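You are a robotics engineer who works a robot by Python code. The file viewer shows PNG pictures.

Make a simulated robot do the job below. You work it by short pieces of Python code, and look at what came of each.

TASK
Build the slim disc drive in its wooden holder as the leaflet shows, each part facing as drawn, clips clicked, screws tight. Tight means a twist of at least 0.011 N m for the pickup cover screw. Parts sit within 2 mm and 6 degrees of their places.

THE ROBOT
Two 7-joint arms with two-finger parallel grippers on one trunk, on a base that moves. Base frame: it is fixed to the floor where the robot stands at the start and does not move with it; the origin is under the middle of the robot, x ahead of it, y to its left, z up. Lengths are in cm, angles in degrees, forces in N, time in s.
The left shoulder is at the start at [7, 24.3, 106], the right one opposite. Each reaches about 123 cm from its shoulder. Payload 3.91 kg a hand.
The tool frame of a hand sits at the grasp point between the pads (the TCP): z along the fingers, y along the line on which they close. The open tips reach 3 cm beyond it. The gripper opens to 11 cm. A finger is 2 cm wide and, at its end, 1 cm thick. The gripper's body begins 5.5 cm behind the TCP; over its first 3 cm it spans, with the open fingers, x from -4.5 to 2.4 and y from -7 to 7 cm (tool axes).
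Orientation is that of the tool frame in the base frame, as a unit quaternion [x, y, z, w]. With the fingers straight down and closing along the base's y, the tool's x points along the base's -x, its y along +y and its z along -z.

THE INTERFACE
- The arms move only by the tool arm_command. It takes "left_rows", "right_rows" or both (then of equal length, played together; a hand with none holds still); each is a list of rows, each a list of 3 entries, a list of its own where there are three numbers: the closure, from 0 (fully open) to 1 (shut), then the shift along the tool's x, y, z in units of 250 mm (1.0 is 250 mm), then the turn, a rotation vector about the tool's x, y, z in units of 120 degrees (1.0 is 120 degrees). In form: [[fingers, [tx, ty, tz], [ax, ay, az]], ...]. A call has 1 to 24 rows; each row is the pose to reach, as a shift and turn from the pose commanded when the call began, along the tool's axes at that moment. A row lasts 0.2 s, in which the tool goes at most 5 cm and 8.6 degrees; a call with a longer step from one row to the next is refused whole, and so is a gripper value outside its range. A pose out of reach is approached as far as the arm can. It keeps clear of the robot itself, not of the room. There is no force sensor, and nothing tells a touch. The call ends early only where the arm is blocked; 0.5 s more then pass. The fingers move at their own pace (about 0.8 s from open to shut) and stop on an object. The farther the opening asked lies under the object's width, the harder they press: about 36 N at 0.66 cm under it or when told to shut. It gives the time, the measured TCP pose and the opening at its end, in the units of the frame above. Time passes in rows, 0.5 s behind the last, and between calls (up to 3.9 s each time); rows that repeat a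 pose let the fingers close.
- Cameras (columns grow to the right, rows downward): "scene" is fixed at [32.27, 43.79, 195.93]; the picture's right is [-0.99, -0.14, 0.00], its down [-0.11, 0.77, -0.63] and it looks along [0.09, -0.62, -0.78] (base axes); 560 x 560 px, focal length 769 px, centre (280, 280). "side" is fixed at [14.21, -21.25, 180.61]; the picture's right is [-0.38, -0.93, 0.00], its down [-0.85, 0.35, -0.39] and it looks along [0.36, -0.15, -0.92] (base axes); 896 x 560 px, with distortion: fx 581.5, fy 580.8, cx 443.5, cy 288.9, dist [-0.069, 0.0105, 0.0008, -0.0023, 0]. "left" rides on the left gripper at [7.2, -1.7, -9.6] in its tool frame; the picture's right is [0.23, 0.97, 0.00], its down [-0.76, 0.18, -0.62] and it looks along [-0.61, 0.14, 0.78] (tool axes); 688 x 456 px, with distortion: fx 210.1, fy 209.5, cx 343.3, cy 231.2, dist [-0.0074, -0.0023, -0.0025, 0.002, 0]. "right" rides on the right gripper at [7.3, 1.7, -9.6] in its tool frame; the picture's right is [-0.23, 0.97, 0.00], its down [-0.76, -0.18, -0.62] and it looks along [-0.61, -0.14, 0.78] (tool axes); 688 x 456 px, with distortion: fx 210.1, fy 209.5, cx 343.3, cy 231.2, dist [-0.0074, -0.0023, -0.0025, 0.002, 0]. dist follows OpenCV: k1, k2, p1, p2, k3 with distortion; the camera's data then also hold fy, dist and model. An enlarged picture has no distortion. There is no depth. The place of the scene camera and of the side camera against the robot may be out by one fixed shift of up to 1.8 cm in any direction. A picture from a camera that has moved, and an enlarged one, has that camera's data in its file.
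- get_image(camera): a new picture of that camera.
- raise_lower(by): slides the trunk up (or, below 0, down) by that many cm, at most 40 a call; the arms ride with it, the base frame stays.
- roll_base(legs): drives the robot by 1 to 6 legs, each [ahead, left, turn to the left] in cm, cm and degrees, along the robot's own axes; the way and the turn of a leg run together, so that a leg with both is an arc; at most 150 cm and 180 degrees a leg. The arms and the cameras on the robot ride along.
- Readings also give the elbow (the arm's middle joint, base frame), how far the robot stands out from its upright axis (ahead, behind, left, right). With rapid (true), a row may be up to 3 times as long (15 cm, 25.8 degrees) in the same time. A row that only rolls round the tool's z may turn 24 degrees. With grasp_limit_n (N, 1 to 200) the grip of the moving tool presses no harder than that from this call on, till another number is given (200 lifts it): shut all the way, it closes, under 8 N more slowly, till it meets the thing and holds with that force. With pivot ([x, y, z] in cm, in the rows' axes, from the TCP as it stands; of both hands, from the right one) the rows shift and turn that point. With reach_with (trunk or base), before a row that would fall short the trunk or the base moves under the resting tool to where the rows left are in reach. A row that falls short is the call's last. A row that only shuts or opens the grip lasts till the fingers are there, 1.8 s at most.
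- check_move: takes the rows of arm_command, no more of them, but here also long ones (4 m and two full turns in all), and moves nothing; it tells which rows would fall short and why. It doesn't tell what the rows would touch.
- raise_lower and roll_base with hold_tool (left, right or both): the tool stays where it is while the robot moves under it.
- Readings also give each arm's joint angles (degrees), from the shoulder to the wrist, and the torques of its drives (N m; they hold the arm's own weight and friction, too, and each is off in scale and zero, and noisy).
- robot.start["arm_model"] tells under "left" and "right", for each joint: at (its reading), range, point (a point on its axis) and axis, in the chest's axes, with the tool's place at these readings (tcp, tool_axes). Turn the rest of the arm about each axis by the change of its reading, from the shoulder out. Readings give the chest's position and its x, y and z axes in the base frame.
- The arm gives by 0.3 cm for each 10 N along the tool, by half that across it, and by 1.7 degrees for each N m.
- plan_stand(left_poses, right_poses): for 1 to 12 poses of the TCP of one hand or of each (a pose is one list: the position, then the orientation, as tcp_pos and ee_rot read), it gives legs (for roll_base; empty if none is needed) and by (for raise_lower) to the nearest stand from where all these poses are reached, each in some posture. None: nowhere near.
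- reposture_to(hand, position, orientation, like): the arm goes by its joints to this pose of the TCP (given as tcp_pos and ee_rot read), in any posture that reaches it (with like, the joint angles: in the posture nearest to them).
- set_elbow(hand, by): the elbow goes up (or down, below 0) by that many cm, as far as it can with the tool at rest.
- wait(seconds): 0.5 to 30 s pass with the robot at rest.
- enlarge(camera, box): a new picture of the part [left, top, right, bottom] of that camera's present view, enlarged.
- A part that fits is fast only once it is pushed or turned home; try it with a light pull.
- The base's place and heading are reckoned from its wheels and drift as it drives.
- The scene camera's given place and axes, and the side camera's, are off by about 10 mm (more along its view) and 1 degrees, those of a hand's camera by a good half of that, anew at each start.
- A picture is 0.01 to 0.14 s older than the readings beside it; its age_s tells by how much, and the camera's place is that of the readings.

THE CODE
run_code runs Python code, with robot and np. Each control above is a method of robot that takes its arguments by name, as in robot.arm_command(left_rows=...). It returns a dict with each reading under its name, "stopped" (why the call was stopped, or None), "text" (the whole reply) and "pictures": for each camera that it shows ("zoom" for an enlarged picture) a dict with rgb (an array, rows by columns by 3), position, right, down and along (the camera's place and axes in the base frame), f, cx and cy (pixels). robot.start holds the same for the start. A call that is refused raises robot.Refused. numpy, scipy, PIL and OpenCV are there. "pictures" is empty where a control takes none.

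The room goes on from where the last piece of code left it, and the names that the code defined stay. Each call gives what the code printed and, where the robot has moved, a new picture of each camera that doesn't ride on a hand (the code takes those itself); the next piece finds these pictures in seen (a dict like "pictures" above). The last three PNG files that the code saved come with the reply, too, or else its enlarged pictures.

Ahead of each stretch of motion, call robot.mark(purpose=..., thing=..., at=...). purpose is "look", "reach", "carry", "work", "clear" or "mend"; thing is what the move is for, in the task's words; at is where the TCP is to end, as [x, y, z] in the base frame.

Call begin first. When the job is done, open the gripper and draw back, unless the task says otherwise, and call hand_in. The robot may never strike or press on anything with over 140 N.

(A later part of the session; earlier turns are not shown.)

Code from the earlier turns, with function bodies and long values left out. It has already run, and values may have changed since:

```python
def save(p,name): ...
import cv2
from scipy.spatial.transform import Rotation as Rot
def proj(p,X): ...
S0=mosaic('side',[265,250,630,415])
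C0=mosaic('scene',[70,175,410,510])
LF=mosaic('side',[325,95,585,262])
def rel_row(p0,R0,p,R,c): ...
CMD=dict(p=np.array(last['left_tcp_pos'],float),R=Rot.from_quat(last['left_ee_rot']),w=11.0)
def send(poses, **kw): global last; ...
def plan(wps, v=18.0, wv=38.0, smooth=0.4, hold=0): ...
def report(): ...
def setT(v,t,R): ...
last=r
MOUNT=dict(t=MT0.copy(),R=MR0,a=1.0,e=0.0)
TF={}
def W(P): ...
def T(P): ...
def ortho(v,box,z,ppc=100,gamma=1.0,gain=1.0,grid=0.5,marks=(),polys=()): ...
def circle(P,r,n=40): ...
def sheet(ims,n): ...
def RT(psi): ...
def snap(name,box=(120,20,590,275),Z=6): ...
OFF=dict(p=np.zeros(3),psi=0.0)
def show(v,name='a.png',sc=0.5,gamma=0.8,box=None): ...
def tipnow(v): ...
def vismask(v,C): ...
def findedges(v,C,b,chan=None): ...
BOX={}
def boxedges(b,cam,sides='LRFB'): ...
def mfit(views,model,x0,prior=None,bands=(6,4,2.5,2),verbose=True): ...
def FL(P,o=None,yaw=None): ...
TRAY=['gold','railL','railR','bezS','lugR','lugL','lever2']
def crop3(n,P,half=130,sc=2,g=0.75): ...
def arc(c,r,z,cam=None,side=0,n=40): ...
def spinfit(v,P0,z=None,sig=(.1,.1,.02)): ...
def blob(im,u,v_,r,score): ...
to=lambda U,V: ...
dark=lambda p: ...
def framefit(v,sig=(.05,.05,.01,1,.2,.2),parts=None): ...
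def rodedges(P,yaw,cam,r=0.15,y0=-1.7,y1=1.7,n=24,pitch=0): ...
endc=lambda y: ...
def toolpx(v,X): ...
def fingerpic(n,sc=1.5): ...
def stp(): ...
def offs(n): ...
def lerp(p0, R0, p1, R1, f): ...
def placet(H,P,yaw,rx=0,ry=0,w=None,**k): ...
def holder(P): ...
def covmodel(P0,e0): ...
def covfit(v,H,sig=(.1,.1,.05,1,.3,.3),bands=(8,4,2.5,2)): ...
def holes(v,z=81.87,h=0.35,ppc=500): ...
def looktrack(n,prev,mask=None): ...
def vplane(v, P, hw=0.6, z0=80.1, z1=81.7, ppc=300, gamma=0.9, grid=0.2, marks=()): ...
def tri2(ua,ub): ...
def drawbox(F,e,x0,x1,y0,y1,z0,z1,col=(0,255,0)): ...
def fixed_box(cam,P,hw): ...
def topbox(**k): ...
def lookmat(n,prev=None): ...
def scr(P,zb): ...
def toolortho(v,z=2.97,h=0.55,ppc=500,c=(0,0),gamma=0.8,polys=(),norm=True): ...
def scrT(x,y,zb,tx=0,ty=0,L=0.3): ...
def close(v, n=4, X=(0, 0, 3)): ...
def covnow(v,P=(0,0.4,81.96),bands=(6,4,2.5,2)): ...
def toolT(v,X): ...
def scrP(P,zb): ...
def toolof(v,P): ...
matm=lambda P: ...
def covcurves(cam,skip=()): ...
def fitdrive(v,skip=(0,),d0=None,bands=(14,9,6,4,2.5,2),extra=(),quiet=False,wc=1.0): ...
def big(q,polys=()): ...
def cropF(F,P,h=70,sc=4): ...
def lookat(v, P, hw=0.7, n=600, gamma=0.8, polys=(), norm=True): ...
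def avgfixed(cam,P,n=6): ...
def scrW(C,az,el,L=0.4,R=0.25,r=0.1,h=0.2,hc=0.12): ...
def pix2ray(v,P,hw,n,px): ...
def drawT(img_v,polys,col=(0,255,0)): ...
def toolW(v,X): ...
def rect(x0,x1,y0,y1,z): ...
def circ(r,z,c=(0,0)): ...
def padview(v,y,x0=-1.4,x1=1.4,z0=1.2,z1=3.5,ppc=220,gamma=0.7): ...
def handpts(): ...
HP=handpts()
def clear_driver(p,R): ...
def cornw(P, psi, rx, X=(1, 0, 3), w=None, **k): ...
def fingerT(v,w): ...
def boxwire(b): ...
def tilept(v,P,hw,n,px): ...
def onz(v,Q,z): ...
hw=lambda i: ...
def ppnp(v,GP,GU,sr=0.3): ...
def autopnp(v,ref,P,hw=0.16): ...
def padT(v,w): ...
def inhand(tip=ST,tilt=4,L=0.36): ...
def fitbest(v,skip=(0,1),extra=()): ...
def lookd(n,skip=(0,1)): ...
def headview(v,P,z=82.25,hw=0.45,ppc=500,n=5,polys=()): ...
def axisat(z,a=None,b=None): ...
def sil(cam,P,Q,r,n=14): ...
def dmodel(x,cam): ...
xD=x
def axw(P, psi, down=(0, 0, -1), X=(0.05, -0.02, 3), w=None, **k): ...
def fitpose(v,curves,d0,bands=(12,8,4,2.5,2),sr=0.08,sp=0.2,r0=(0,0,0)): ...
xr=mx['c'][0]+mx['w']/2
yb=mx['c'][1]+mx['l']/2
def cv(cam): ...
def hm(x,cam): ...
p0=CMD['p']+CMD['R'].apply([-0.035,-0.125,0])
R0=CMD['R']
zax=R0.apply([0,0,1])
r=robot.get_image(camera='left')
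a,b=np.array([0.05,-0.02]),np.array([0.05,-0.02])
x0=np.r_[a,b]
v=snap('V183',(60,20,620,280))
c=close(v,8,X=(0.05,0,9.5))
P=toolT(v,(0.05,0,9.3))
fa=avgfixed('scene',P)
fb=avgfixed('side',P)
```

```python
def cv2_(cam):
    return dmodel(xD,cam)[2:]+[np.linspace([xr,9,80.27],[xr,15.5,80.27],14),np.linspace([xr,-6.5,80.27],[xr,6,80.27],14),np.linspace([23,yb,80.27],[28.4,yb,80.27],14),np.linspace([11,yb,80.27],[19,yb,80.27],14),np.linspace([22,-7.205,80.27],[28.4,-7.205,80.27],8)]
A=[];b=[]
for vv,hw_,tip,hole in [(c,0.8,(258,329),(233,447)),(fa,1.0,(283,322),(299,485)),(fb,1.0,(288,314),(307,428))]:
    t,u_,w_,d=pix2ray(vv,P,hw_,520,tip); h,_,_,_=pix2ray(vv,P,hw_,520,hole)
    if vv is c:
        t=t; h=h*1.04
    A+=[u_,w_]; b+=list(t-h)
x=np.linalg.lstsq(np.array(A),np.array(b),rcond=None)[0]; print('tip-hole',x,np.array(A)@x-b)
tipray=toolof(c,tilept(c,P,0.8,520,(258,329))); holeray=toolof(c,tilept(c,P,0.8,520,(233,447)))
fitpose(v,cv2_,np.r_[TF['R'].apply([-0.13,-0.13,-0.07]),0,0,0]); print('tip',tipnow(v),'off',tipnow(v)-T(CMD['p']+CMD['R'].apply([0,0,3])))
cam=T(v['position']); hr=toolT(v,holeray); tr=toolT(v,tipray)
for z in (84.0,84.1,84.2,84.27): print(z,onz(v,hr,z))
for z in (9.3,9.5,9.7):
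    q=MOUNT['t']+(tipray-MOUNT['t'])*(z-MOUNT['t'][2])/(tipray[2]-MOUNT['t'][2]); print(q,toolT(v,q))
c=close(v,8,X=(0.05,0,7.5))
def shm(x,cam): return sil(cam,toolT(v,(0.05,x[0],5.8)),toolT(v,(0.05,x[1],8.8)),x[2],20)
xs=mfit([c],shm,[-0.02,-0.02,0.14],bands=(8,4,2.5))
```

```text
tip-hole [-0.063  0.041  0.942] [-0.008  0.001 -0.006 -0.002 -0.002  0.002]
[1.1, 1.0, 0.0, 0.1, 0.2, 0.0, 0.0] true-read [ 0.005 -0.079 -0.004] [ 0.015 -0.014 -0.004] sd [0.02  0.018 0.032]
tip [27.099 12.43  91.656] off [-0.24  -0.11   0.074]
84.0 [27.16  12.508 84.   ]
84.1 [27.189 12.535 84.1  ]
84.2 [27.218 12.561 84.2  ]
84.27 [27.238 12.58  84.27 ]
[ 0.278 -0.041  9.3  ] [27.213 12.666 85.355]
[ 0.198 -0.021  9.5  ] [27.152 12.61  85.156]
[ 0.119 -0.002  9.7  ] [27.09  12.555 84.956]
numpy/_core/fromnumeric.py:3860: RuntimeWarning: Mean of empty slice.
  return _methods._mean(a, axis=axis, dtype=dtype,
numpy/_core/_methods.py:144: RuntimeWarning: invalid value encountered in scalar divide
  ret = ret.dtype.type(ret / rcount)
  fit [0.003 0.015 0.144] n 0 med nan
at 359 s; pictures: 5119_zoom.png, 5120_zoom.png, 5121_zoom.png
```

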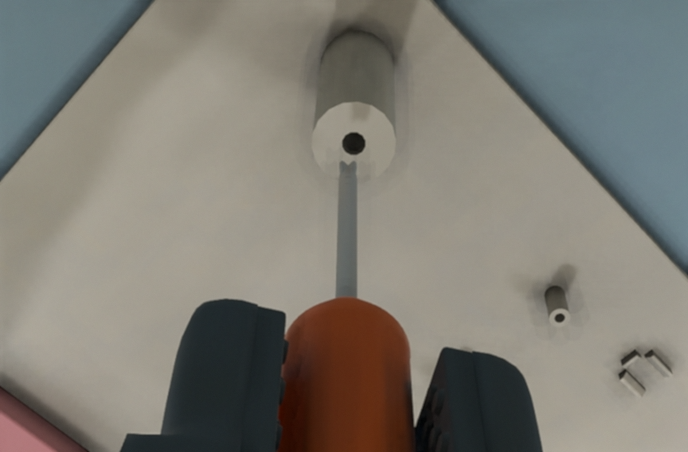

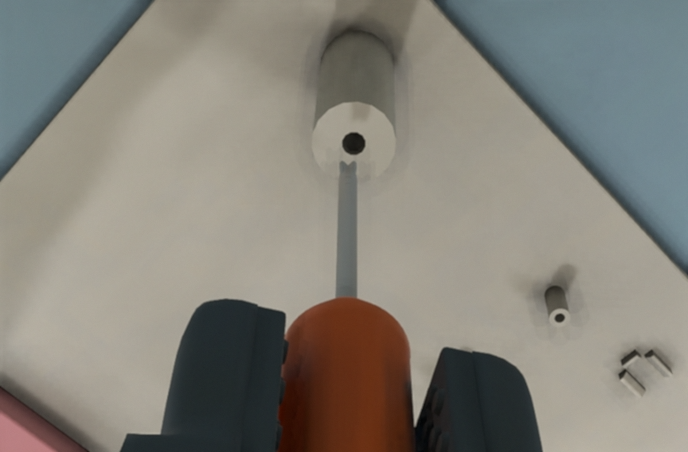

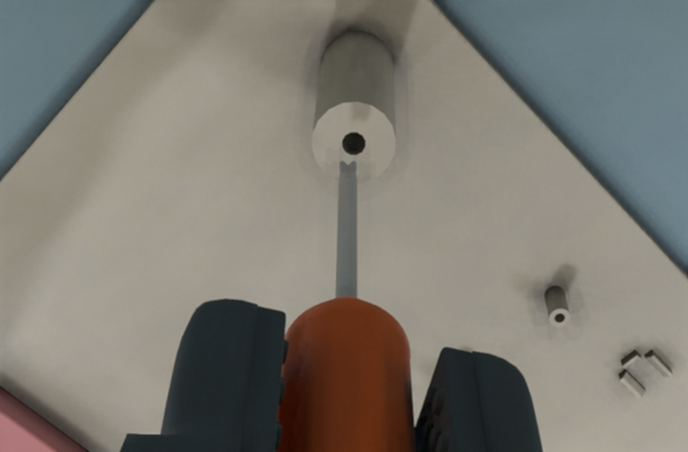

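```python
BIT=np.array([0.12,0.0,9.70]); BETA=-34.0
OFF.update(p=np.array([-0.17,-0.11,0.1]),psi=0.0)
wps=[axw((24.5,10.9,85.4),128,X=BIT),axw((5.0,-2.0,84.6),196,X=BIT),axw((2.5,-3.6,83.5),201,X=BIT,v=10),axw((2.5,-3.6,82.75),201,X=BIT,v=4)]
rows=plan(wps,v=16,wv=40)
print(len(rows),[np.round(T(p+R.apply(BIT)),1).tolist() for p,R,w in rows])
robot.mark(purpose='carry',thing='screwdriver, to the front right cover screw',at=list(map(float,rows[-1][0])))
send(rows); report()
v=snap('V184',(60,20,620,300)); show(v,'a.png',sc=0.45)
def fitbest(v,skip=(0,1,2),extra=(),starts=None):
    best=None; ct=v['cmd'][0]+v['cmd'][1].apply([0,0,3]); rt=v['tcp']+v['R'].apply([0,0,3])
    st=starts or [TF['R'].apply(t) for t in ([-0.05,-0.1,-0.05],[0.08,-0.1,-0.1],[-0.15,0.03,-0.1])]+[ct+TF['R'].apply(OFF['p'])-rt]
    for t in st:
        fitdrive(v,skip,d0=list(t)+[0,0,0.0],bands=(9,6,4,2.5,2),quiet=True,extra=extra)
        cam=T(v['position']); Cs=[W(C) for nm in TRAY for C in boxedges(BOX[nm],cam)]+[W(C) for C in covcurves(cam,skip)]
        sc=0
        for C in Cs:
            if vismask(v,C).sum()>=3:
                E,nn,w=findedges(v,C,2); r=w*((proj(v,C)-E)*nn).sum(1); sc+=((np.abs(r)<0.7)&(w!=0)).sum()
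        if best is None or sc>best[0]: best=(sc,v['d'].copy())
    fitdrive(v,skip,d0=best[1],bands=(2.5,2),extra=extra)
    print('  bit',toolT(v,BIT),'bit-cmd',toolT(v,BIT)-T(v['cmd'][0]+v['cmd'][1].apply(BIT)),'true-read',TF['R'].inv().apply(v['d'][:3])); return v
fitbest(v)
c=close(v,8,X=BIT); P=np.array([2.5,-3.6,82.4])
save(lookat(c,P,hw=0.7,n=700,polys=scr(P,82.10)),'b.png')
```

```text
15 [[26.7, 12.3, 85.0], [25.0, 11.2, 85.2], [22.8, 9.8, 85.2], [20.6, 8.4, 85.1], [18.5, 7.0, 85.0], [16.4, 5.6, 85.0], [14.3, 4.2, 84.9], [12.2, 2.8, 84.8], [10.0, 1.4, 84.7], [7.9, 0.0, 84.6], [5.9, -1.3, 84.4], [4.1, -2.4, 84.0], [3.1, -3.1, 83.4], [2.7, -3.4, 82.8], [2.7, -3.5, 82.6]]
t 361.9 tcp [ 39.28 -32.78  92.74] yaw -184.24 w 0.0 | meas-cmd [0.054 0.081 0.39 ] rot [-0.004 -0.115  0.031] | elbow [65.18, 10.15, 106.7] q [73.2, 10.2, -87.5, 119.6, -105.4, 97.5, 122.1] tq [51.21, -3.7, 27.95, 9.32, -0.55, 0.2, -0.47]
V184 n 500 med 0.37 inl 0.90 tip [ 2.661 -3.763 89.522] psi -159.03 axis [-0.075  0.245] off [-0.052 -0.161  0.172] rot [-0.033 -0.139 -0.065]
  bit [ 2.609 -3.622 82.822] bit-cmd [-0.061 -0.132  0.172] true-read [ 0.047 -0.18  -0.218]
at 362 s; pictures: scene, side, a.png, b.png
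```

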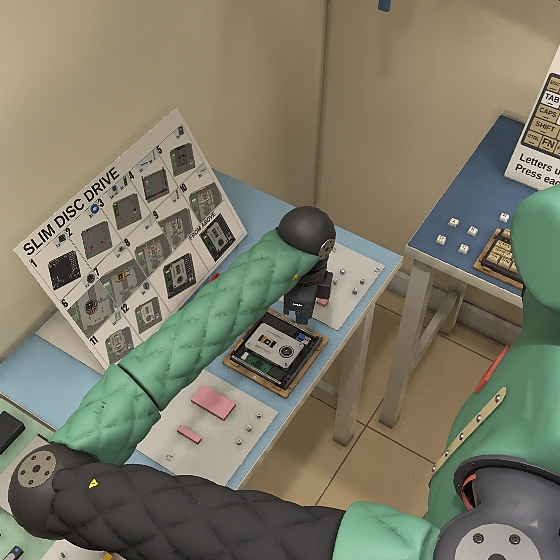

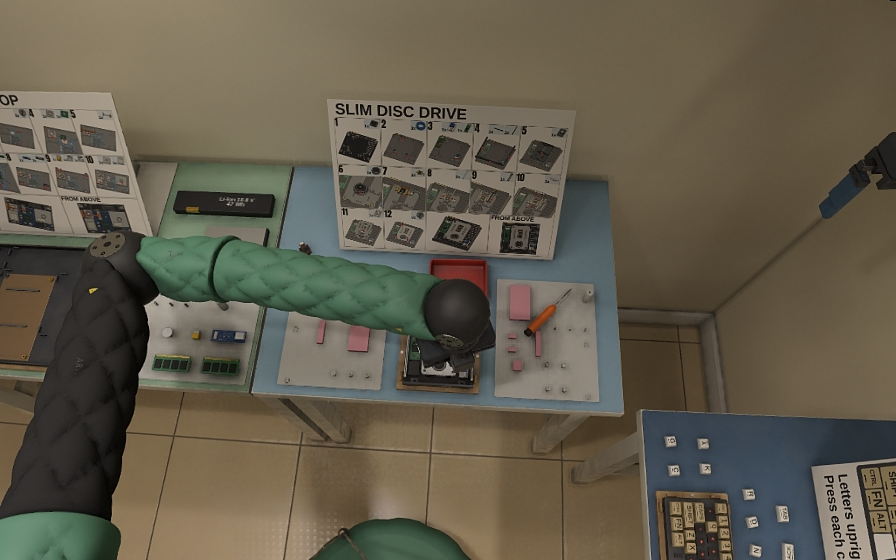

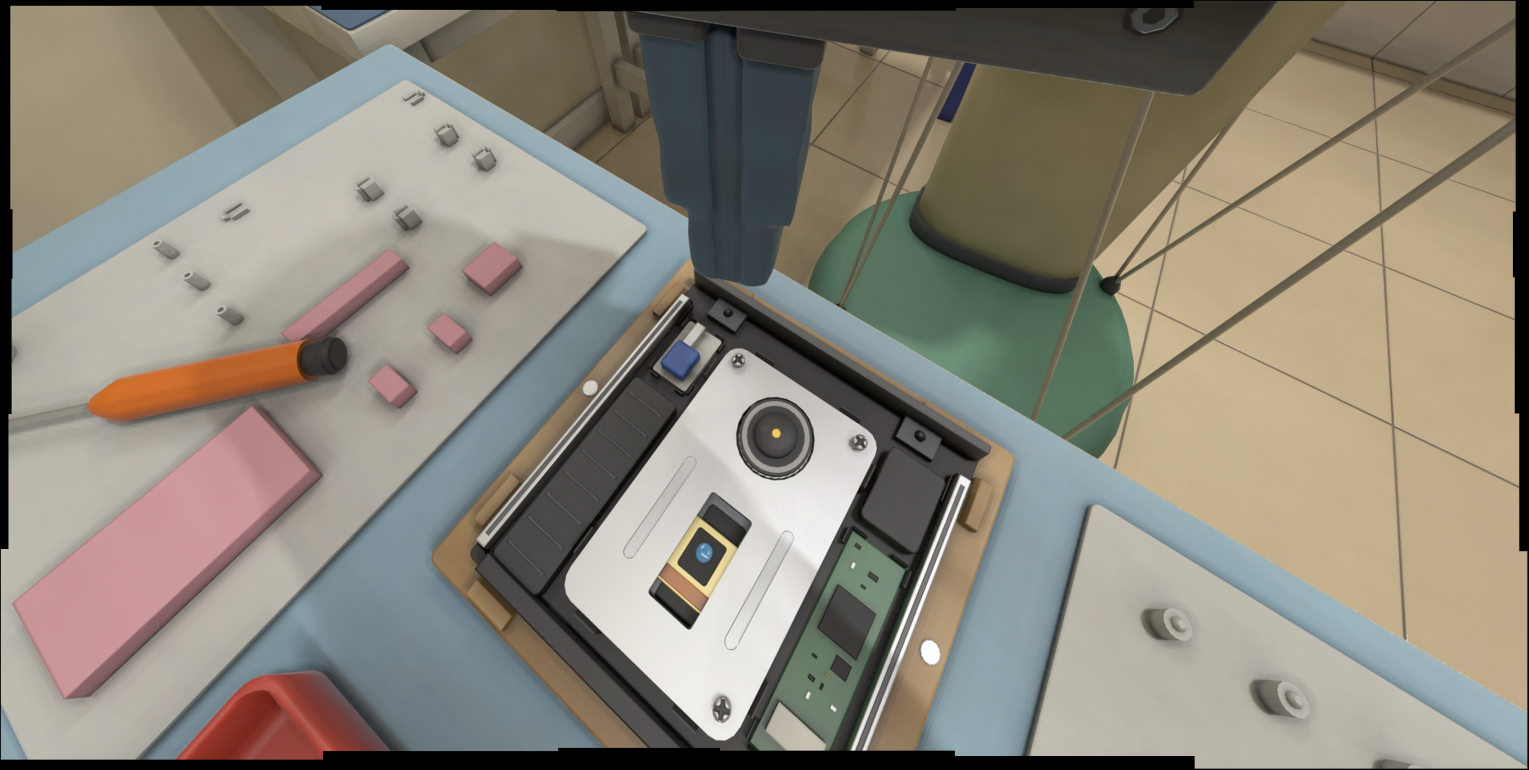

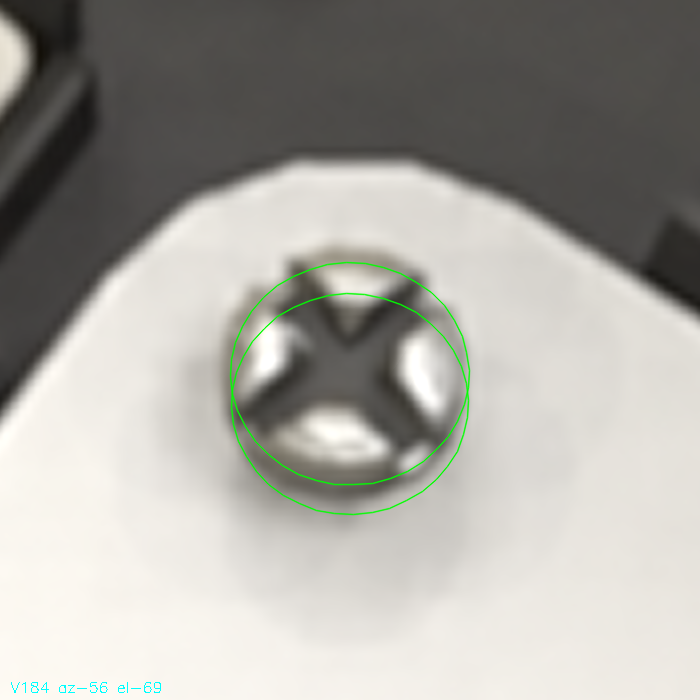

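```python
fa=fixed_box('scene',(20.5,8,81),52); fb=fixed_box('side',(20.5,8,81),75)
V4=snap('V184b',(330,20,688,330)); V4['tp'],V4['tR']=v['tp'],v['tR']; setT(V4,v['position'],v['tR']*MOUNT['R'])
bx=(13,1,28.5,15)
save(sheet([ortho(q,bx,81.2,ppc=55,gamma=0.7,grid=1) for q in (fb,V4)],2),'a.png')
save(ortho(fa,bx,81.2,ppc=55,gamma=0.7,grid=1),'b.png')
show(V4,'c.png',sc=0.55)
```

```text
at 362 s; pictures: a.png, b.png, c.png
```

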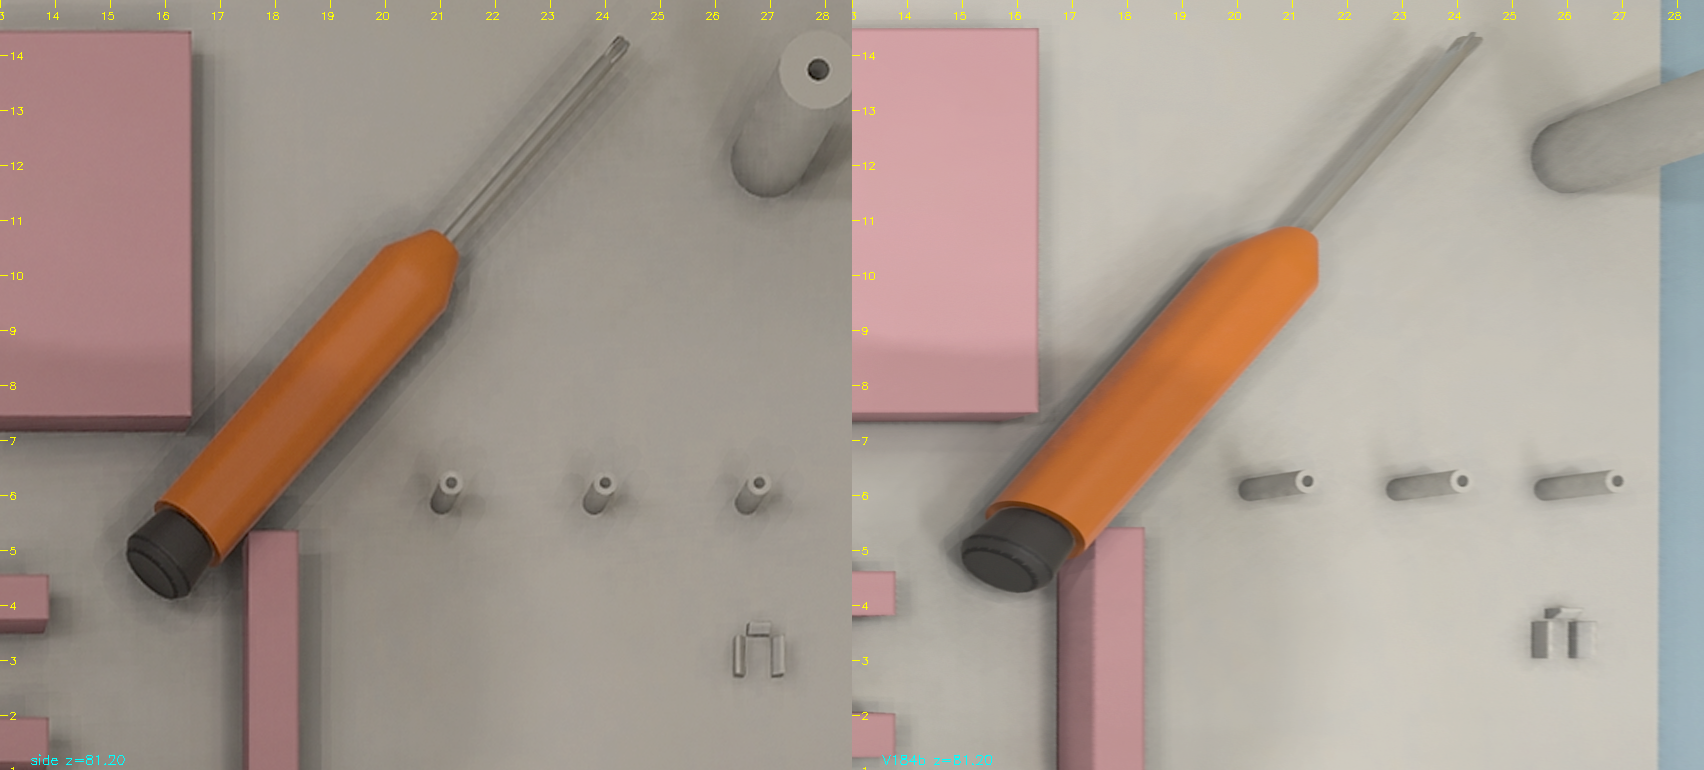

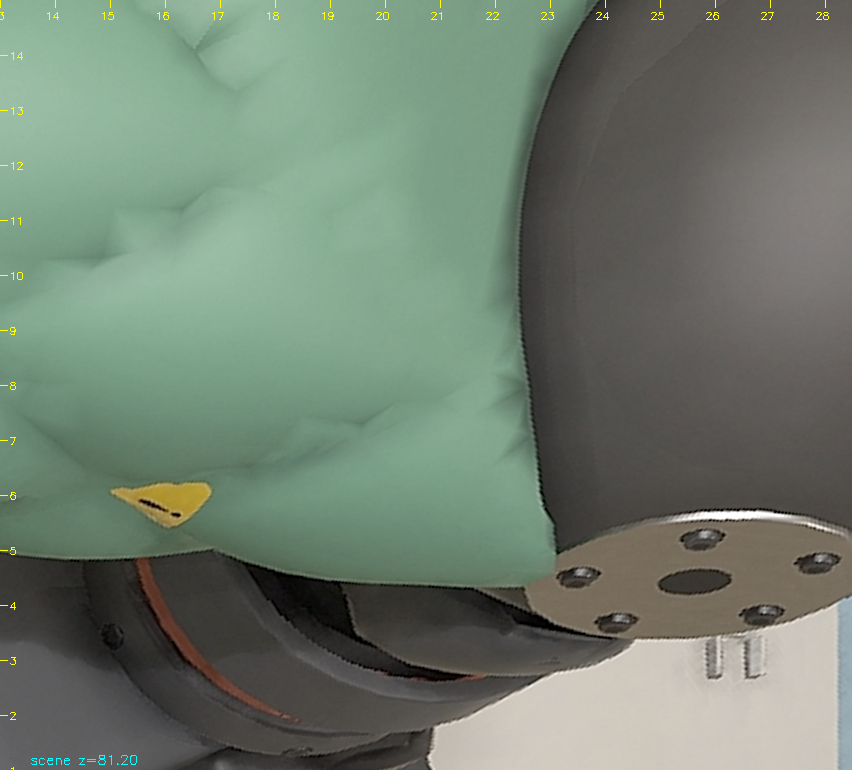

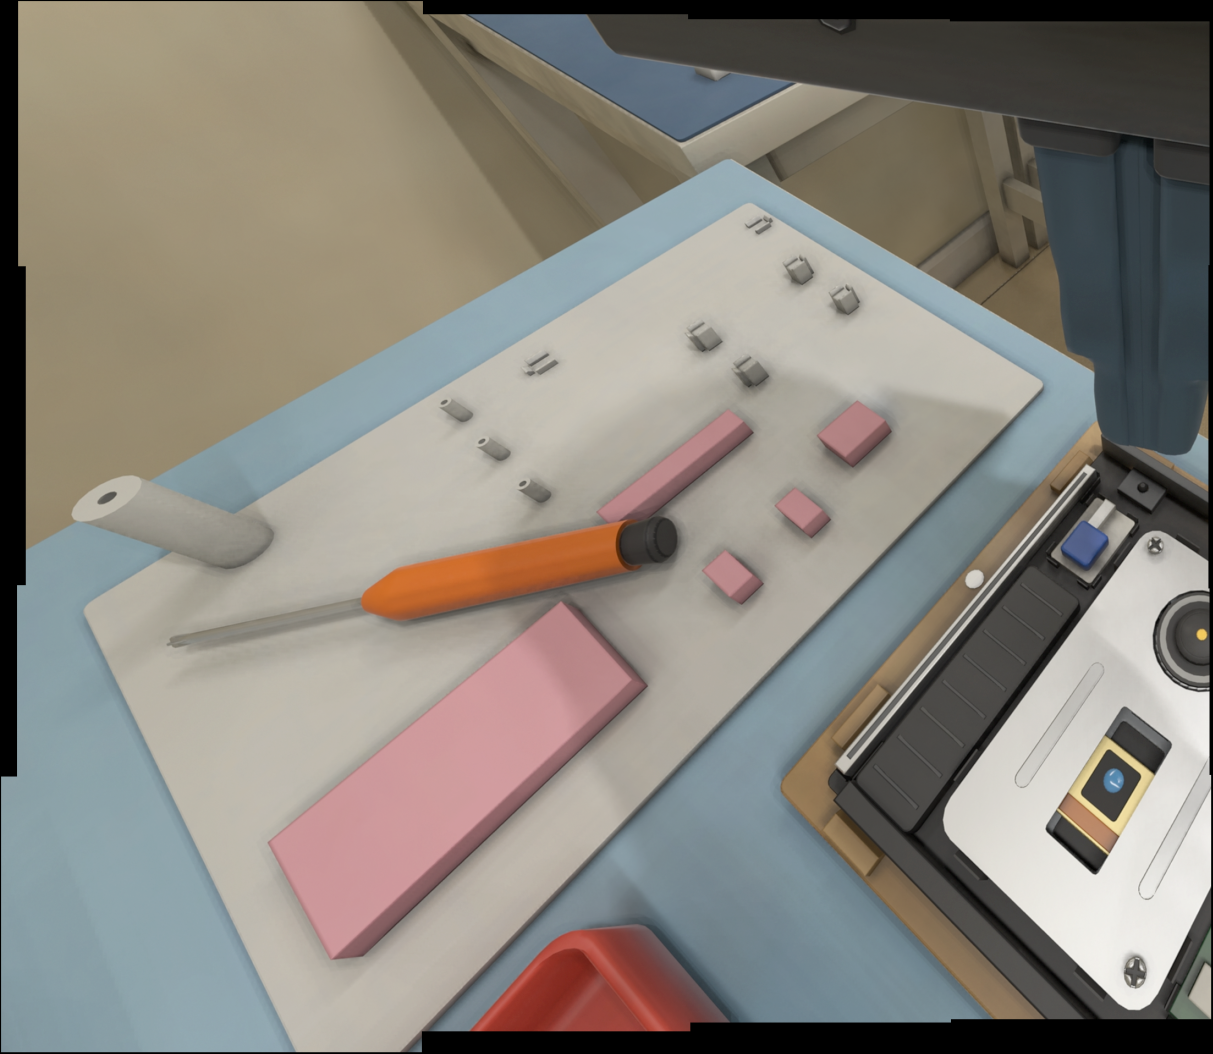

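```python
def lying(x,cam):
    a=np.array([np.cos(np.radians(x[3]))*np.cos(np.radians(x[4])),np.sin(np.radians(x[3]))*np.cos(np.radians(x[4])),np.sin(np.radians(x[4]))]); n=np.array([np.sin(np.radians(48.8)),-np.cos(np.radians(48.8)),0])
    M=np.array([18.5,7.68,x[1]])+n*x[0]
    return sil(cam,M-a*2.6,M+a*2.6,x[2],20)+sil(cam,M+a*4.4,M+a*8.2,0.145,14)
xl=mfit([V4,fb],lying,[0,81.08,0.78,48.8,0],bands=(8,5,3,2))
u=np.array([np.cos(np.radians(xl[3])),np.sin(np.radians(xl[3])),0]); n_=np.array([u[1],-u[0],0]); M=np.array([18.5,7.68,xl[1]])+n_*xl[0]
print('bit s',(np.array([24.35,14.33,81.1])-M)@u,'cap s',(np.array([15.85,4.65,81.1])-M)@u)
psi0=xl[3]+90; GT=np.array([-0.45,-0.02,2.4]); Gp=M+u*1.35
OFF.update(p=np.array([-0.13,-0.1,0.15]),psi=0.0)
pick=cornw(Gp,psi0,-45,X=GT); hov=cornw(Gp+[0,0,2.0]-u*1.0,psi0,-45,X=GT)
print('tool z',TF['R'].inv().apply(pick['R'].apply([0,0,1])),'tool x',TF['R'].inv().apply(pick['R'].apply([1,0,0])),'corner',T(pick['p']+pick['R'].apply([-0.95,0,2.9]))+OFF['p'])
B2=GT+7.5*np.array([0.7071,0,0.7071]); TUBE=np.array([27.18,12.5,84.05])
for psi in (240,):
    ins=cornw(TUBE+[0,0,0.8],psi,45,X=B2); dn_=cornw(TUBE-[0,0,3.7],psi,45,X=B2); vert=axw((27.2,12.48,87),psi)
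    lift=dict(p=pick['p']+[0,0,4],R=pick['R']); mid=dict(p=(lift['p']+ins['p'])/2+[0,0,2],R=lift['R']*Rot.from_rotvec((lift['R'].inv()*ins['R']).as_rotvec()/2))
    print(psi,robot.check_move(left_rows=[rel_row(CMD['p'],CMD['R'],s['p'],s['R'],0.7) for s in (hov,pick,lift,mid,ins,dn_,vert)])['text'])
    for s in (pick,mid,ins,dn_):
        Q=T(s['p']+s['R'].apply(HP)); print('  wrist',np.round(T(s['p']+s['R'].apply([0,0,-19])),1),'cam',np.round(T(s['p']+s['R'].apply(MOUNT['t'])),1),'Ymax',Q[:,1].max().round(1),'z',np.round(TF['R'].inv().apply(s['R'].apply([0,0,1])),2))
print(LF)
```

```text
fit [-0.016 81.036  0.799 48.389 -0.037] n 135 med 0.27
bit s 8.85681762461921 cap s -4.025226776329571
tool z [ 0.47   0.529 -0.707] tool x [0.47  0.529 0.707] corner [19.399  8.687 80.328]
240 every row is in reach
  wrist [ 9.7 -2.3 96.3] cam [16.4  8.1 95.1] Ymax 11.0 z [ 0.47  0.53 -0.71]
  wrist [ 15.    9.5 109.8] cam [ 15.6  17.5 100.3] Ymax 20.6 z [ 0.37  0.06 -0.93]
  wrist [ 13.9  20.3 107. ] cam [14.1 18.1 94.8] Ymax 22.9 z [ 0.61 -0.35 -0.71]
  wrist [ 13.9  20.3 102.5] cam [14.1 18.1 90.3] Ymax 22.9 z [ 0.61 -0.35 -0.71]
{'position': array([ 14.21, -21.25, 180.61]), 'right': array([-0.378, -0.926,  0.   ]), 'down': array([-0.853,  0.348, -0.389]), 'along': array([ 0.36 , -0.147, -0.921]), 'rgb': array([[[0, 0, 0],
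        [0, 0, 0],
        [0, 0, 0],
        ...,
        [0, 0, 0],
        [0, 0, 0],
        [0, 0, 0]],

       [[0, 0, 0],
        [0, 0, 0],
        [0, 0, 0],
        ...,
        [0, 0, 0],
        [0, 0, 0],
        [0, 0, 0]],

       [[0, 0, 0],
        [0, 0, 0],
        [0, 0, 0],
        ...,
        [0, 0, 0],
        [0, 0, 0],
        [0, 0, 0]],

       ...,

       [[0, 0, 0],
        [0, 0, 0],
        [0, 0, 0],
        ...,
        [0, 0, 0],
        [0, 0, 0],
        [0, 0, 0]],

       [[0, 0, 0],
        [0, 0, 0],
        [0, 0, 0],
        ...,
        [0, 0, 0],
        [0, 0, 0],
        [0, 0, 0]],

       [[0, 0, 0],
        [0, 0, 0],
        [0, 0, 0],
        ...,
        [0, 0, 0],
        [0, 0, 0],
        [0, 0, 0]]], shape=(1011, 1570, 3), dtype=uint8), 'f': 3458.0, 'cx': np.float64(713.0), 'cy': np.float64(1171.0), 'cam': 'side'}
at 362 s; pictures: scene, side
```

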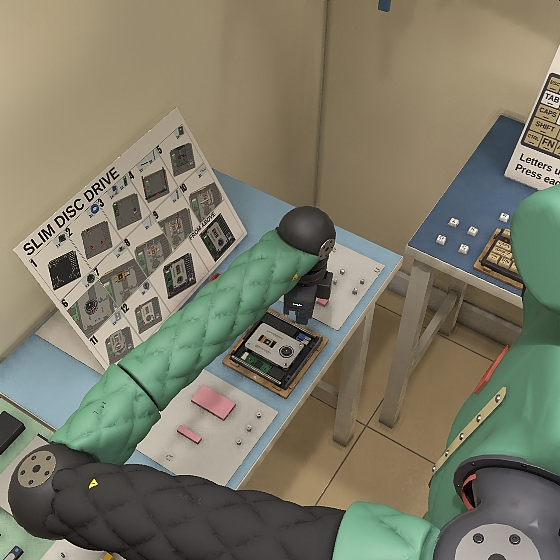

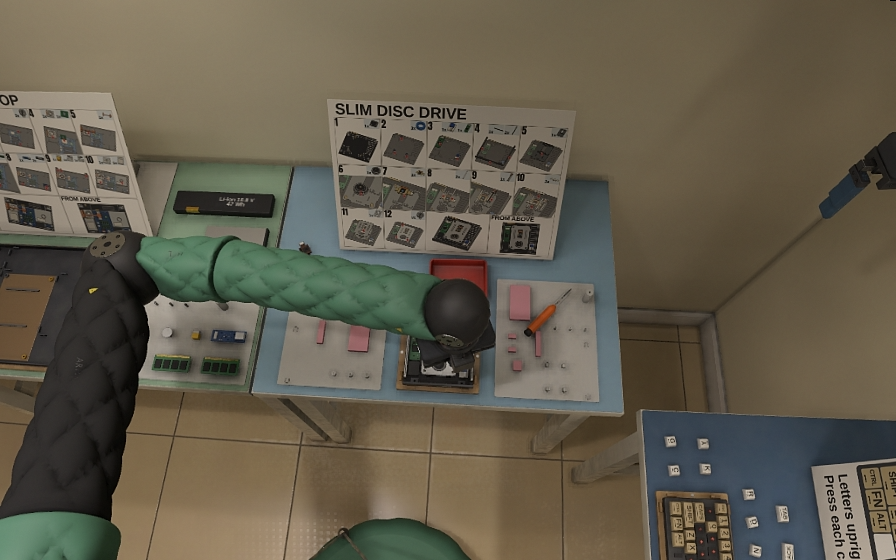

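```python
def rayS(px):
    K=np.array([[581.5,0,443.5],[0,580.8,288.9],[0,0,1]]);D=np.array([-0.069,0.0105,0.0008,-0.0023,0]); x=cv2.undistortPoints(np.array([[px]],float),K,D)[0,0]
    return S0['position'],S0['along']+x[0]*S0['right']+x[1]*S0['down']
def rayC(px): return C0['position'],C0['along']+(px[0]-280)/769*C0['right']+(px[1]-280)/769*C0['down']
def tri(rs):
    A=sum(np.eye(3)-np.outer(d,d)/(d@d) for o,d in rs); b=sum((np.eye(3)-np.outer(d,d)/(d@d))@o for o,d in rs); return T(np.linalg.solve(A,b))
TR=tri([rayS((575,111)),rayC((177,108))]); TL=tri([rayS((327,99)),rayC((13,249))]); BR=tri([rayS((553,259)),rayC((247,233))]); print(TR,TL,BR)
nl=np.cross(TR-TL,BR-TR); nl/=np.linalg.norm(nl); nl*=-np.sign(nl[1]); print(nl)
for psi in (240,250):
  for z in (0.8,-3.7):
    s=cornw(TUBE+[0,0,z],psi,45,X=B2); Q=T(s['p']+s['R'].apply(HP)); print(psi,z,'hand',((Q-TR)@nl).min().round(1),'wrist centre',((T(s['p']+s['R'].apply([0,0,-19]))-TR)@nl).round(1))
```

```text
[ 20.818  35.459 106.478] [-20.966  35.677 106.562] [21.124 20.838 80.413]
[-0.004 -0.872  0.489]
240 0.8 hand 6.9 wrist centre 13.5
240 -3.7 hand 4.7 wrist centre 11.3
250 0.8 hand 7.6 wrist centre 15.6
250 -3.7 hand 5.4 wrist centre 13.4
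at 362 s; pictures: none, as the robot has not moved
```

```python
CMD['w']=0.0
wps=[cornw(Gp+[0,0,4.5]-u*3.5,psi0+6,-40,X=GT,w=2.7),cornw(Gp+[0,0,2.2]-u*0.8,psi0,-45,X=GT,w=2.7,v=12),cornw(Gp+[0,0,0.45],psi0,-45,X=GT,w=2.7,v=6)]
rows=plan(wps,v=16,wv=40); rows=[(p,R,2.7) for p,R,w in rows]
print(len(rows),[np.round(T(p+R.apply([-0.95,0,2.9])),1).tolist() for p,R,w in rows])
robot.mark(purpose='mend',thing='screwdriver, lying on the mat',at=list(map(float,rows[-1][0])))
send(rows,grasp_limit_n=200); report()
v=snap('V185',(60,20,620,330)); show(v,'a.png',sc=0.4)
def cv3(cam):
    return lying(xl,cam)+dmodel(xD,cam)[2:]+[np.linspace([xr,4,80.27],[xr,15.5,80.27],14),np.linspace([18,yb,80.27],[28.4,yb,80.27],14),np.linspace([11,yb,80.27],[17,yb,80.27],8)]+[circle([x,6.2,81.275],0.22) for x in (21.19,23.99,26.79)]
fitpose(v,cv3,np.r_[TF['R'].apply([-0.03,-0.08,-0.07]),0,0,0])
print('G',toolT(v,GT),'target',Gp,'off',toolT(v,GT)-T(CMD['p']+CMD['R'].apply(GT)),'corner',toolT(v,(-0.95,0,2.9)),'axis in tool',toolof(v,Gp),toolof(v,Gp+u*7.5))
```

```text
14 [[3.4, -4.2, 89.3], [4.6, -3.3, 88.8], [6.1, -2.1, 88.3], [7.6, -0.9, 87.7], [9.2, 0.4, 87.1], [10.8, 1.6, 86.6], [12.4, 2.8, 86.1], [14.1, 4.0, 85.6], [15.8, 5.1, 85.1], [17.3, 6.4, 84.2], [18.5, 7.6, 83.0], [19.1, 8.5, 81.7], [19.4, 8.8, 80.9], [19.5, 8.8, 80.6]]
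t 365.2 tcp [ 42.73 -52.    83.65] yaw -246.90 w 2.71 | meas-cmd [0.022 0.089 0.299] rot [-0.29   0.057 -0.013] | elbow [63.4, 1.9, 108.99] q [77.4, 1.4, -106.6, 106.5, -152.9, 60.5, 77.6] tq [53.01, -3.94, 28.96, 9.33, -1.09, -0.08, -0.49]
[0.2, 0.1, 0.9, 0.4, 2.0, 0.1, 0.5, 0.4, 0.0, None, 0.3, 0.3] true-read [-0.074 -0.05  -0.118] [ 0.076 -0.143  0.034] sd [0.004 0.006 0.011]
G [19.356  8.738 81.523] target [19.384  8.7   81.036] off [-0.159 -0.062  0.187] corner [19.373  8.727 80.815] axis in tool [-0.802  0.027  2.737] [4.48  0.029 8.061]
at 365 s; pictures: scene, side, a.png
```

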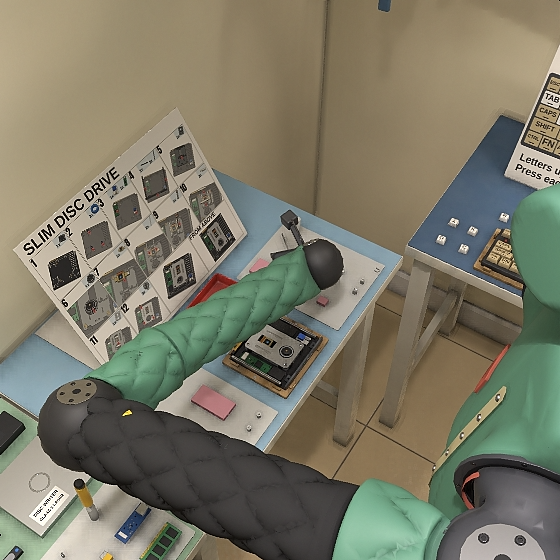

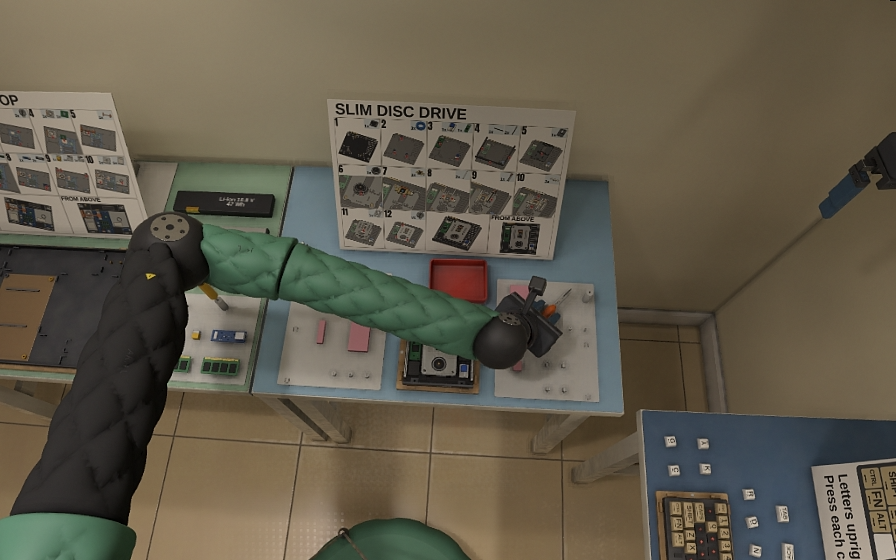

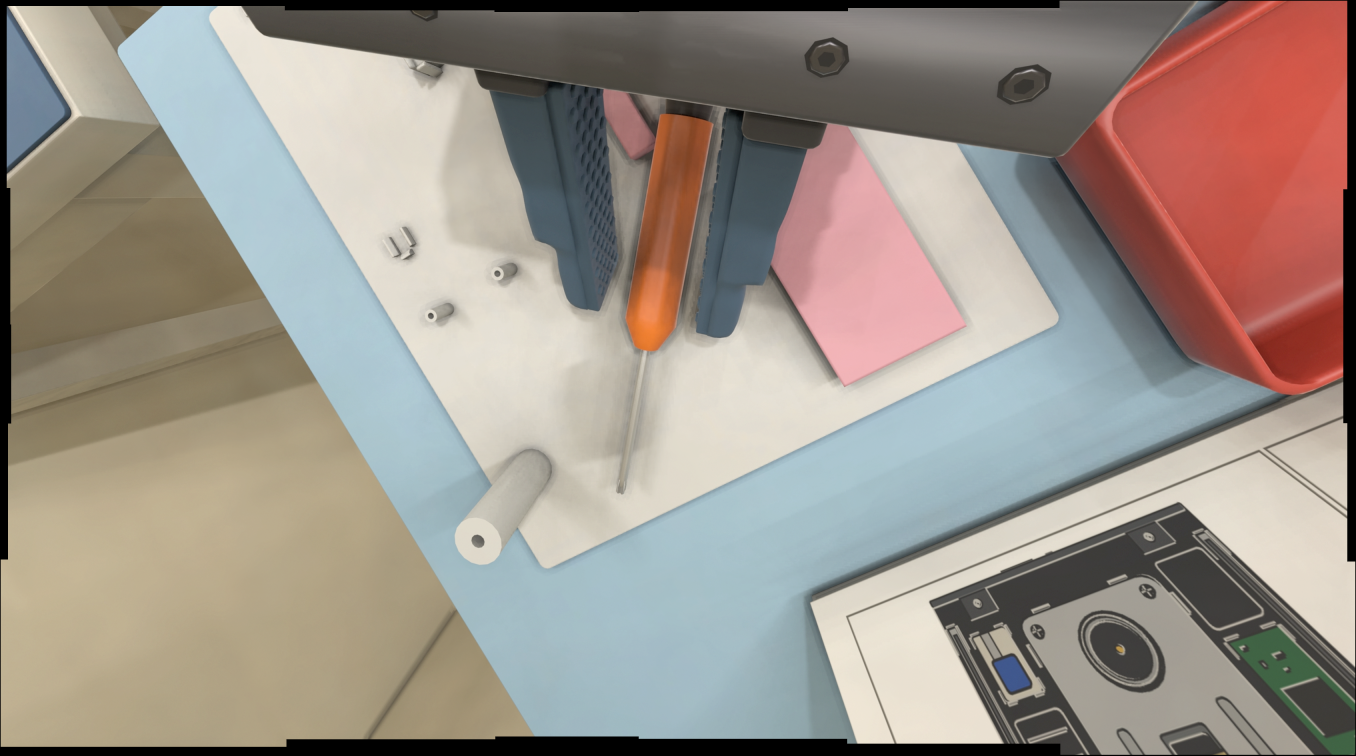

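```python
p0=CMD['p']+TF['R'].apply([0.03,-0.04,-0.46]); R0=CMD['R']
robot.mark(purpose='mend',thing='screwdriver, lying on the mat',at=list(map(float,p0)))
send([(p0,R0,2.3),(p0,R0,1.7),(p0,R0,0.8),(p0,R0,0.8),(p0,R0,0.8),(p0,R0,0.8),(p0+[0,0,0.6],R0,0.8),(p0+[0,0,1.8],R0,0.8)]); report()
v=snap('V186',(60,20,620,330)); show(v,'a.png',sc=0.4)
fitpose(v,lambda cam:cv3(cam)[4:],np.r_[TF['R'].apply([-0.03,-0.08,-0.07]),0,0,0])
c=close(v,6,X=B2); save(lookat(c,toolT(v,B2),hw=0.7,n=600),'b.png')
```

```text
t 367.5 tcp [ 42.7  -51.97  84.85] yaw -246.92 w 1.48 | meas-cmd [0.041 0.129 0.159] rot [-0.082  0.1   -0.031] | elbow [63.69, 1.55, 109.85] q [78.3, 1.4, -106.0, 107.0, -151.6, 60.9, 77.4] tq [54.06, -4.58, 28.62, 7.84, -1.03, -0.01, -0.33]
[0.1, 1.0, 0.0, 0.0, 0.0, None, 0.4, 0.2] true-read [-0.109 -0.121  0.103] [-0.013  0.008  0.012] sd [0.009 0.011 0.017]
at 367 s; pictures: scene, side, a.png, b.png
```

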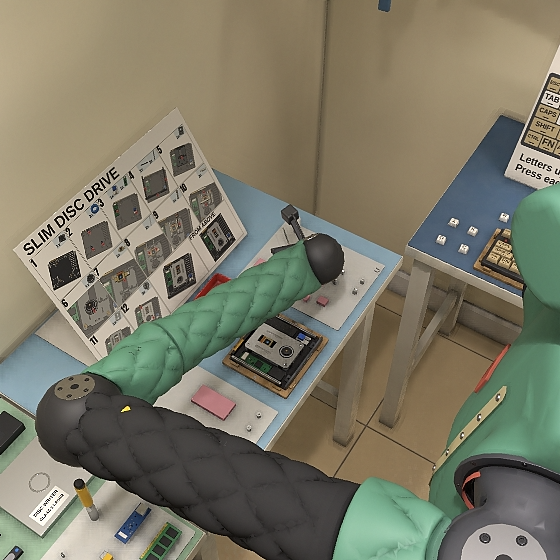

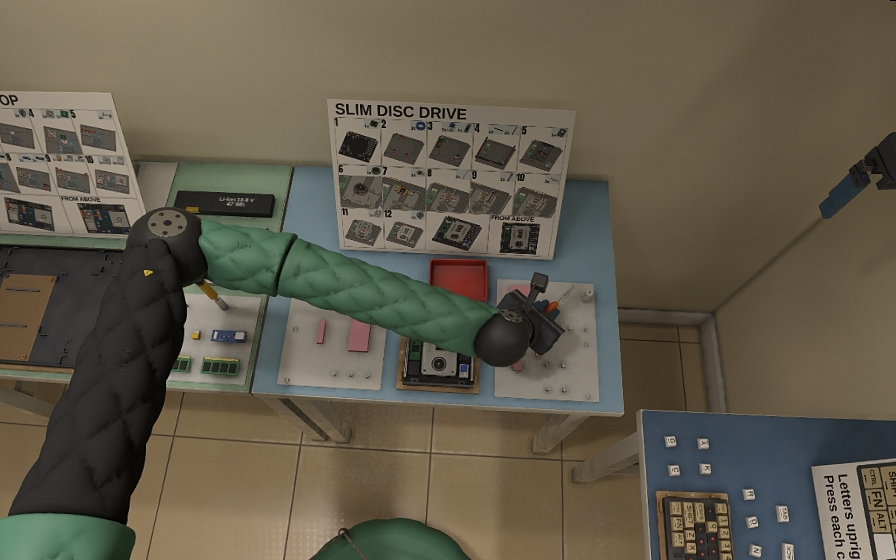

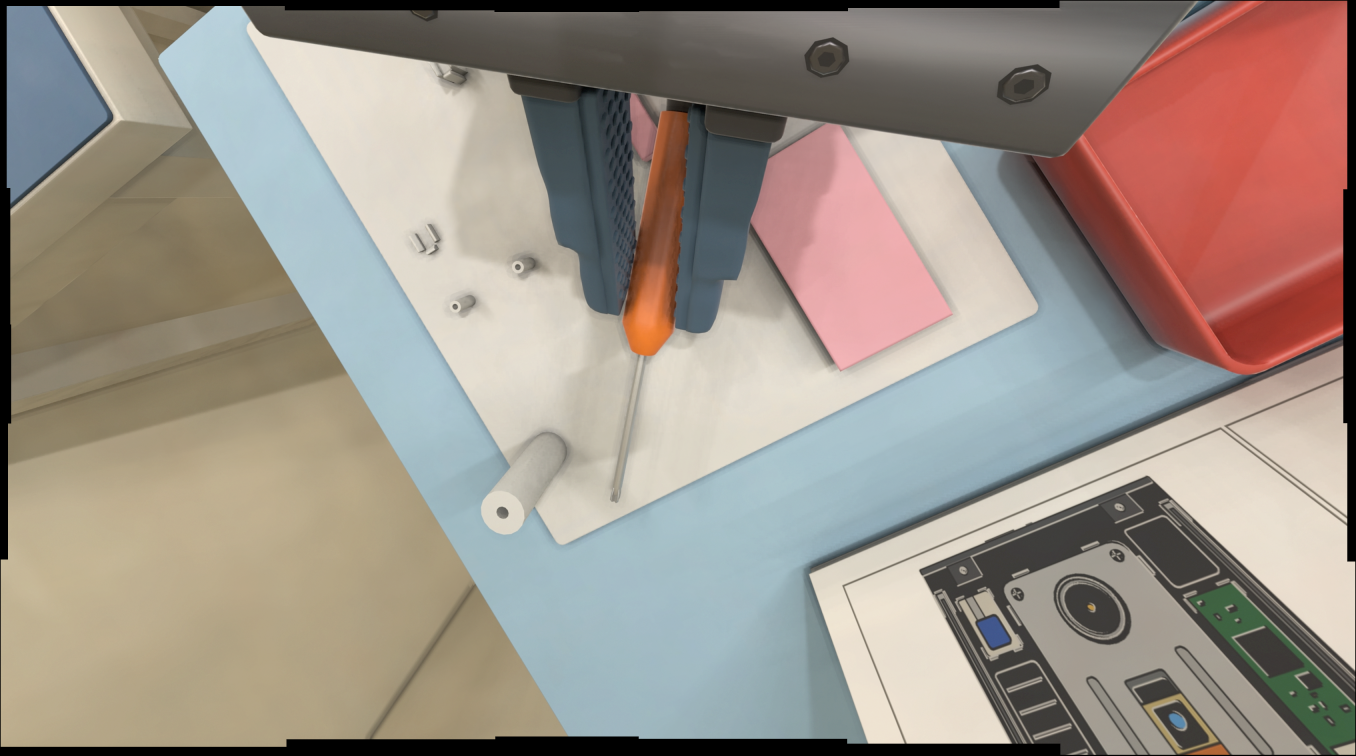

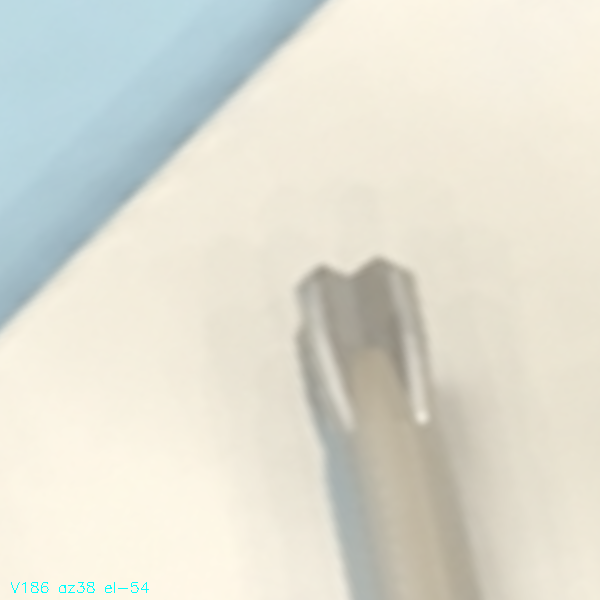

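```python
a2=np.array([0.7042,0,0.7099]); G2=np.array([-0.477,-0.02,2.412])
def dm2(x,cam):
    a=a2+[0,x[1],0]; g=G2+[0,x[0],0]
    return sil(cam,toolT(v,g+a*3.0),toolT(v,g+a*6.8),0.145,20)+sil(cam,toolT(v,g-a*4),toolT(v,g-a*1.5),0.785,12)[:]
x2=mfit([v],dm2,[0,0.012],bands=(8,5,3,2),prior=lambda x:x/[0.05,0.05])
ray=toolof(c,tilept(c,toolT(v,B2),0.7,600,(352,290)))-MOUNT['t']; nrm=np.array([a2[2],0,-a2[0]])
B3=MOUNT['t']+ray*((G2-MOUNT['t'])@nrm)/(ray@nrm); print('bit',B3,(B3-G2)@a2)
A3=a2+[0,x2[1],0]; A3/=np.linalg.norm(A3)
def drvw(P,psi,A,X,w=None,**k):
    # pose in which the tool's line A points straight down with the tool point X at P
    R0=RT(psi-OFF['psi']); ax=np.cross(A,[0,0,1.]); s=np.linalg.norm(ax); R=R0*Rot.from_rotvec(ax/max(s,1e-9)*np.arctan2(s,A[2]))
    d=dict(p=W(np.array(P,float)-OFF['p'])-R.apply(np.array(X,float)),R=R,**k)
    if w is not None: d['w']=w
    return d
OFF.update(p=np.array([-0.13,-0.1,0.15]),psi=0.0)
ins=drvw(TUBE+[0,0,0.55],240,A3,B3); hi=drvw(TUBE+[-0.3,0,2.0],240,A3,B3)
Ra=CMD['R']; rv=(Ra.inv()*ins['R']).as_rotvec(); print(np.degrees(np.linalg.norm(rv)))
g0=T(CMD['p']+Ra.apply(G2)); g1=T(hi['p']+hi['R'].apply(G2)); wps=[]
for f,fz in ((0.15,0.35),(0.35,0.62),(0.55,0.83),(0.75,0.96),(0.95,1.0)):
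    R=Ra*Rot.from_rotvec(rv*f); g=g0+(g1-g0)*[f**1.3,f**1.3,fz]; wps.append(dict(p=W(g)-R.apply(G2),R=R))
wps+=[dict(hi,t=0.2),dict(ins,v=4)]
rows=plan(wps,v=16,wv=38)
print(len(rows),[np.round(T(p+R.apply(B3)),1).tolist() for p,R,w in rows])
print('leaflet',min(((T(p+R.apply(HP))-TR)@nl).min() for p,R,w in rows).round(1))
print(robot.check_move(left_rows=[rel_row(CMD['p'],CMD['R'],p,R,0.9) for p,R,w in rows])['text'])
```

```text
fit [0.011 0.016] n 46 med 0.15
bit [4.845 0.114 7.777] 7.555900029597024
127.12626110524278
21 [[24.6, 14.5, 82.9], [24.4, 14.8, 83.6], [24.2, 15.2, 84.5], [24.0, 15.6, 85.1], [23.9, 15.8, 85.4], [23.8, 16.0, 85.6], [23.7, 16.1, 85.8], [23.7, 16.0, 85.9], [23.8, 16.0, 86.0], [23.9, 15.8, 86.1], [24.0, 15.5, 86.1], [24.2, 15.2, 86.1], [24.5, 14.9, 86.1], [24.9, 14.5, 86.1], [25.3, 14.0, 86.0], [25.8, 13.5, 85.9], [26.4, 13.1, 85.9], [26.9, 12.7, 85.7], [27.1, 12.6, 85.2], [27.3, 12.6, 84.7], [27.3, 12.6, 84.4]]
leaflet 6.7
every row is in reach
at 367 s; pictures: scene, side
```

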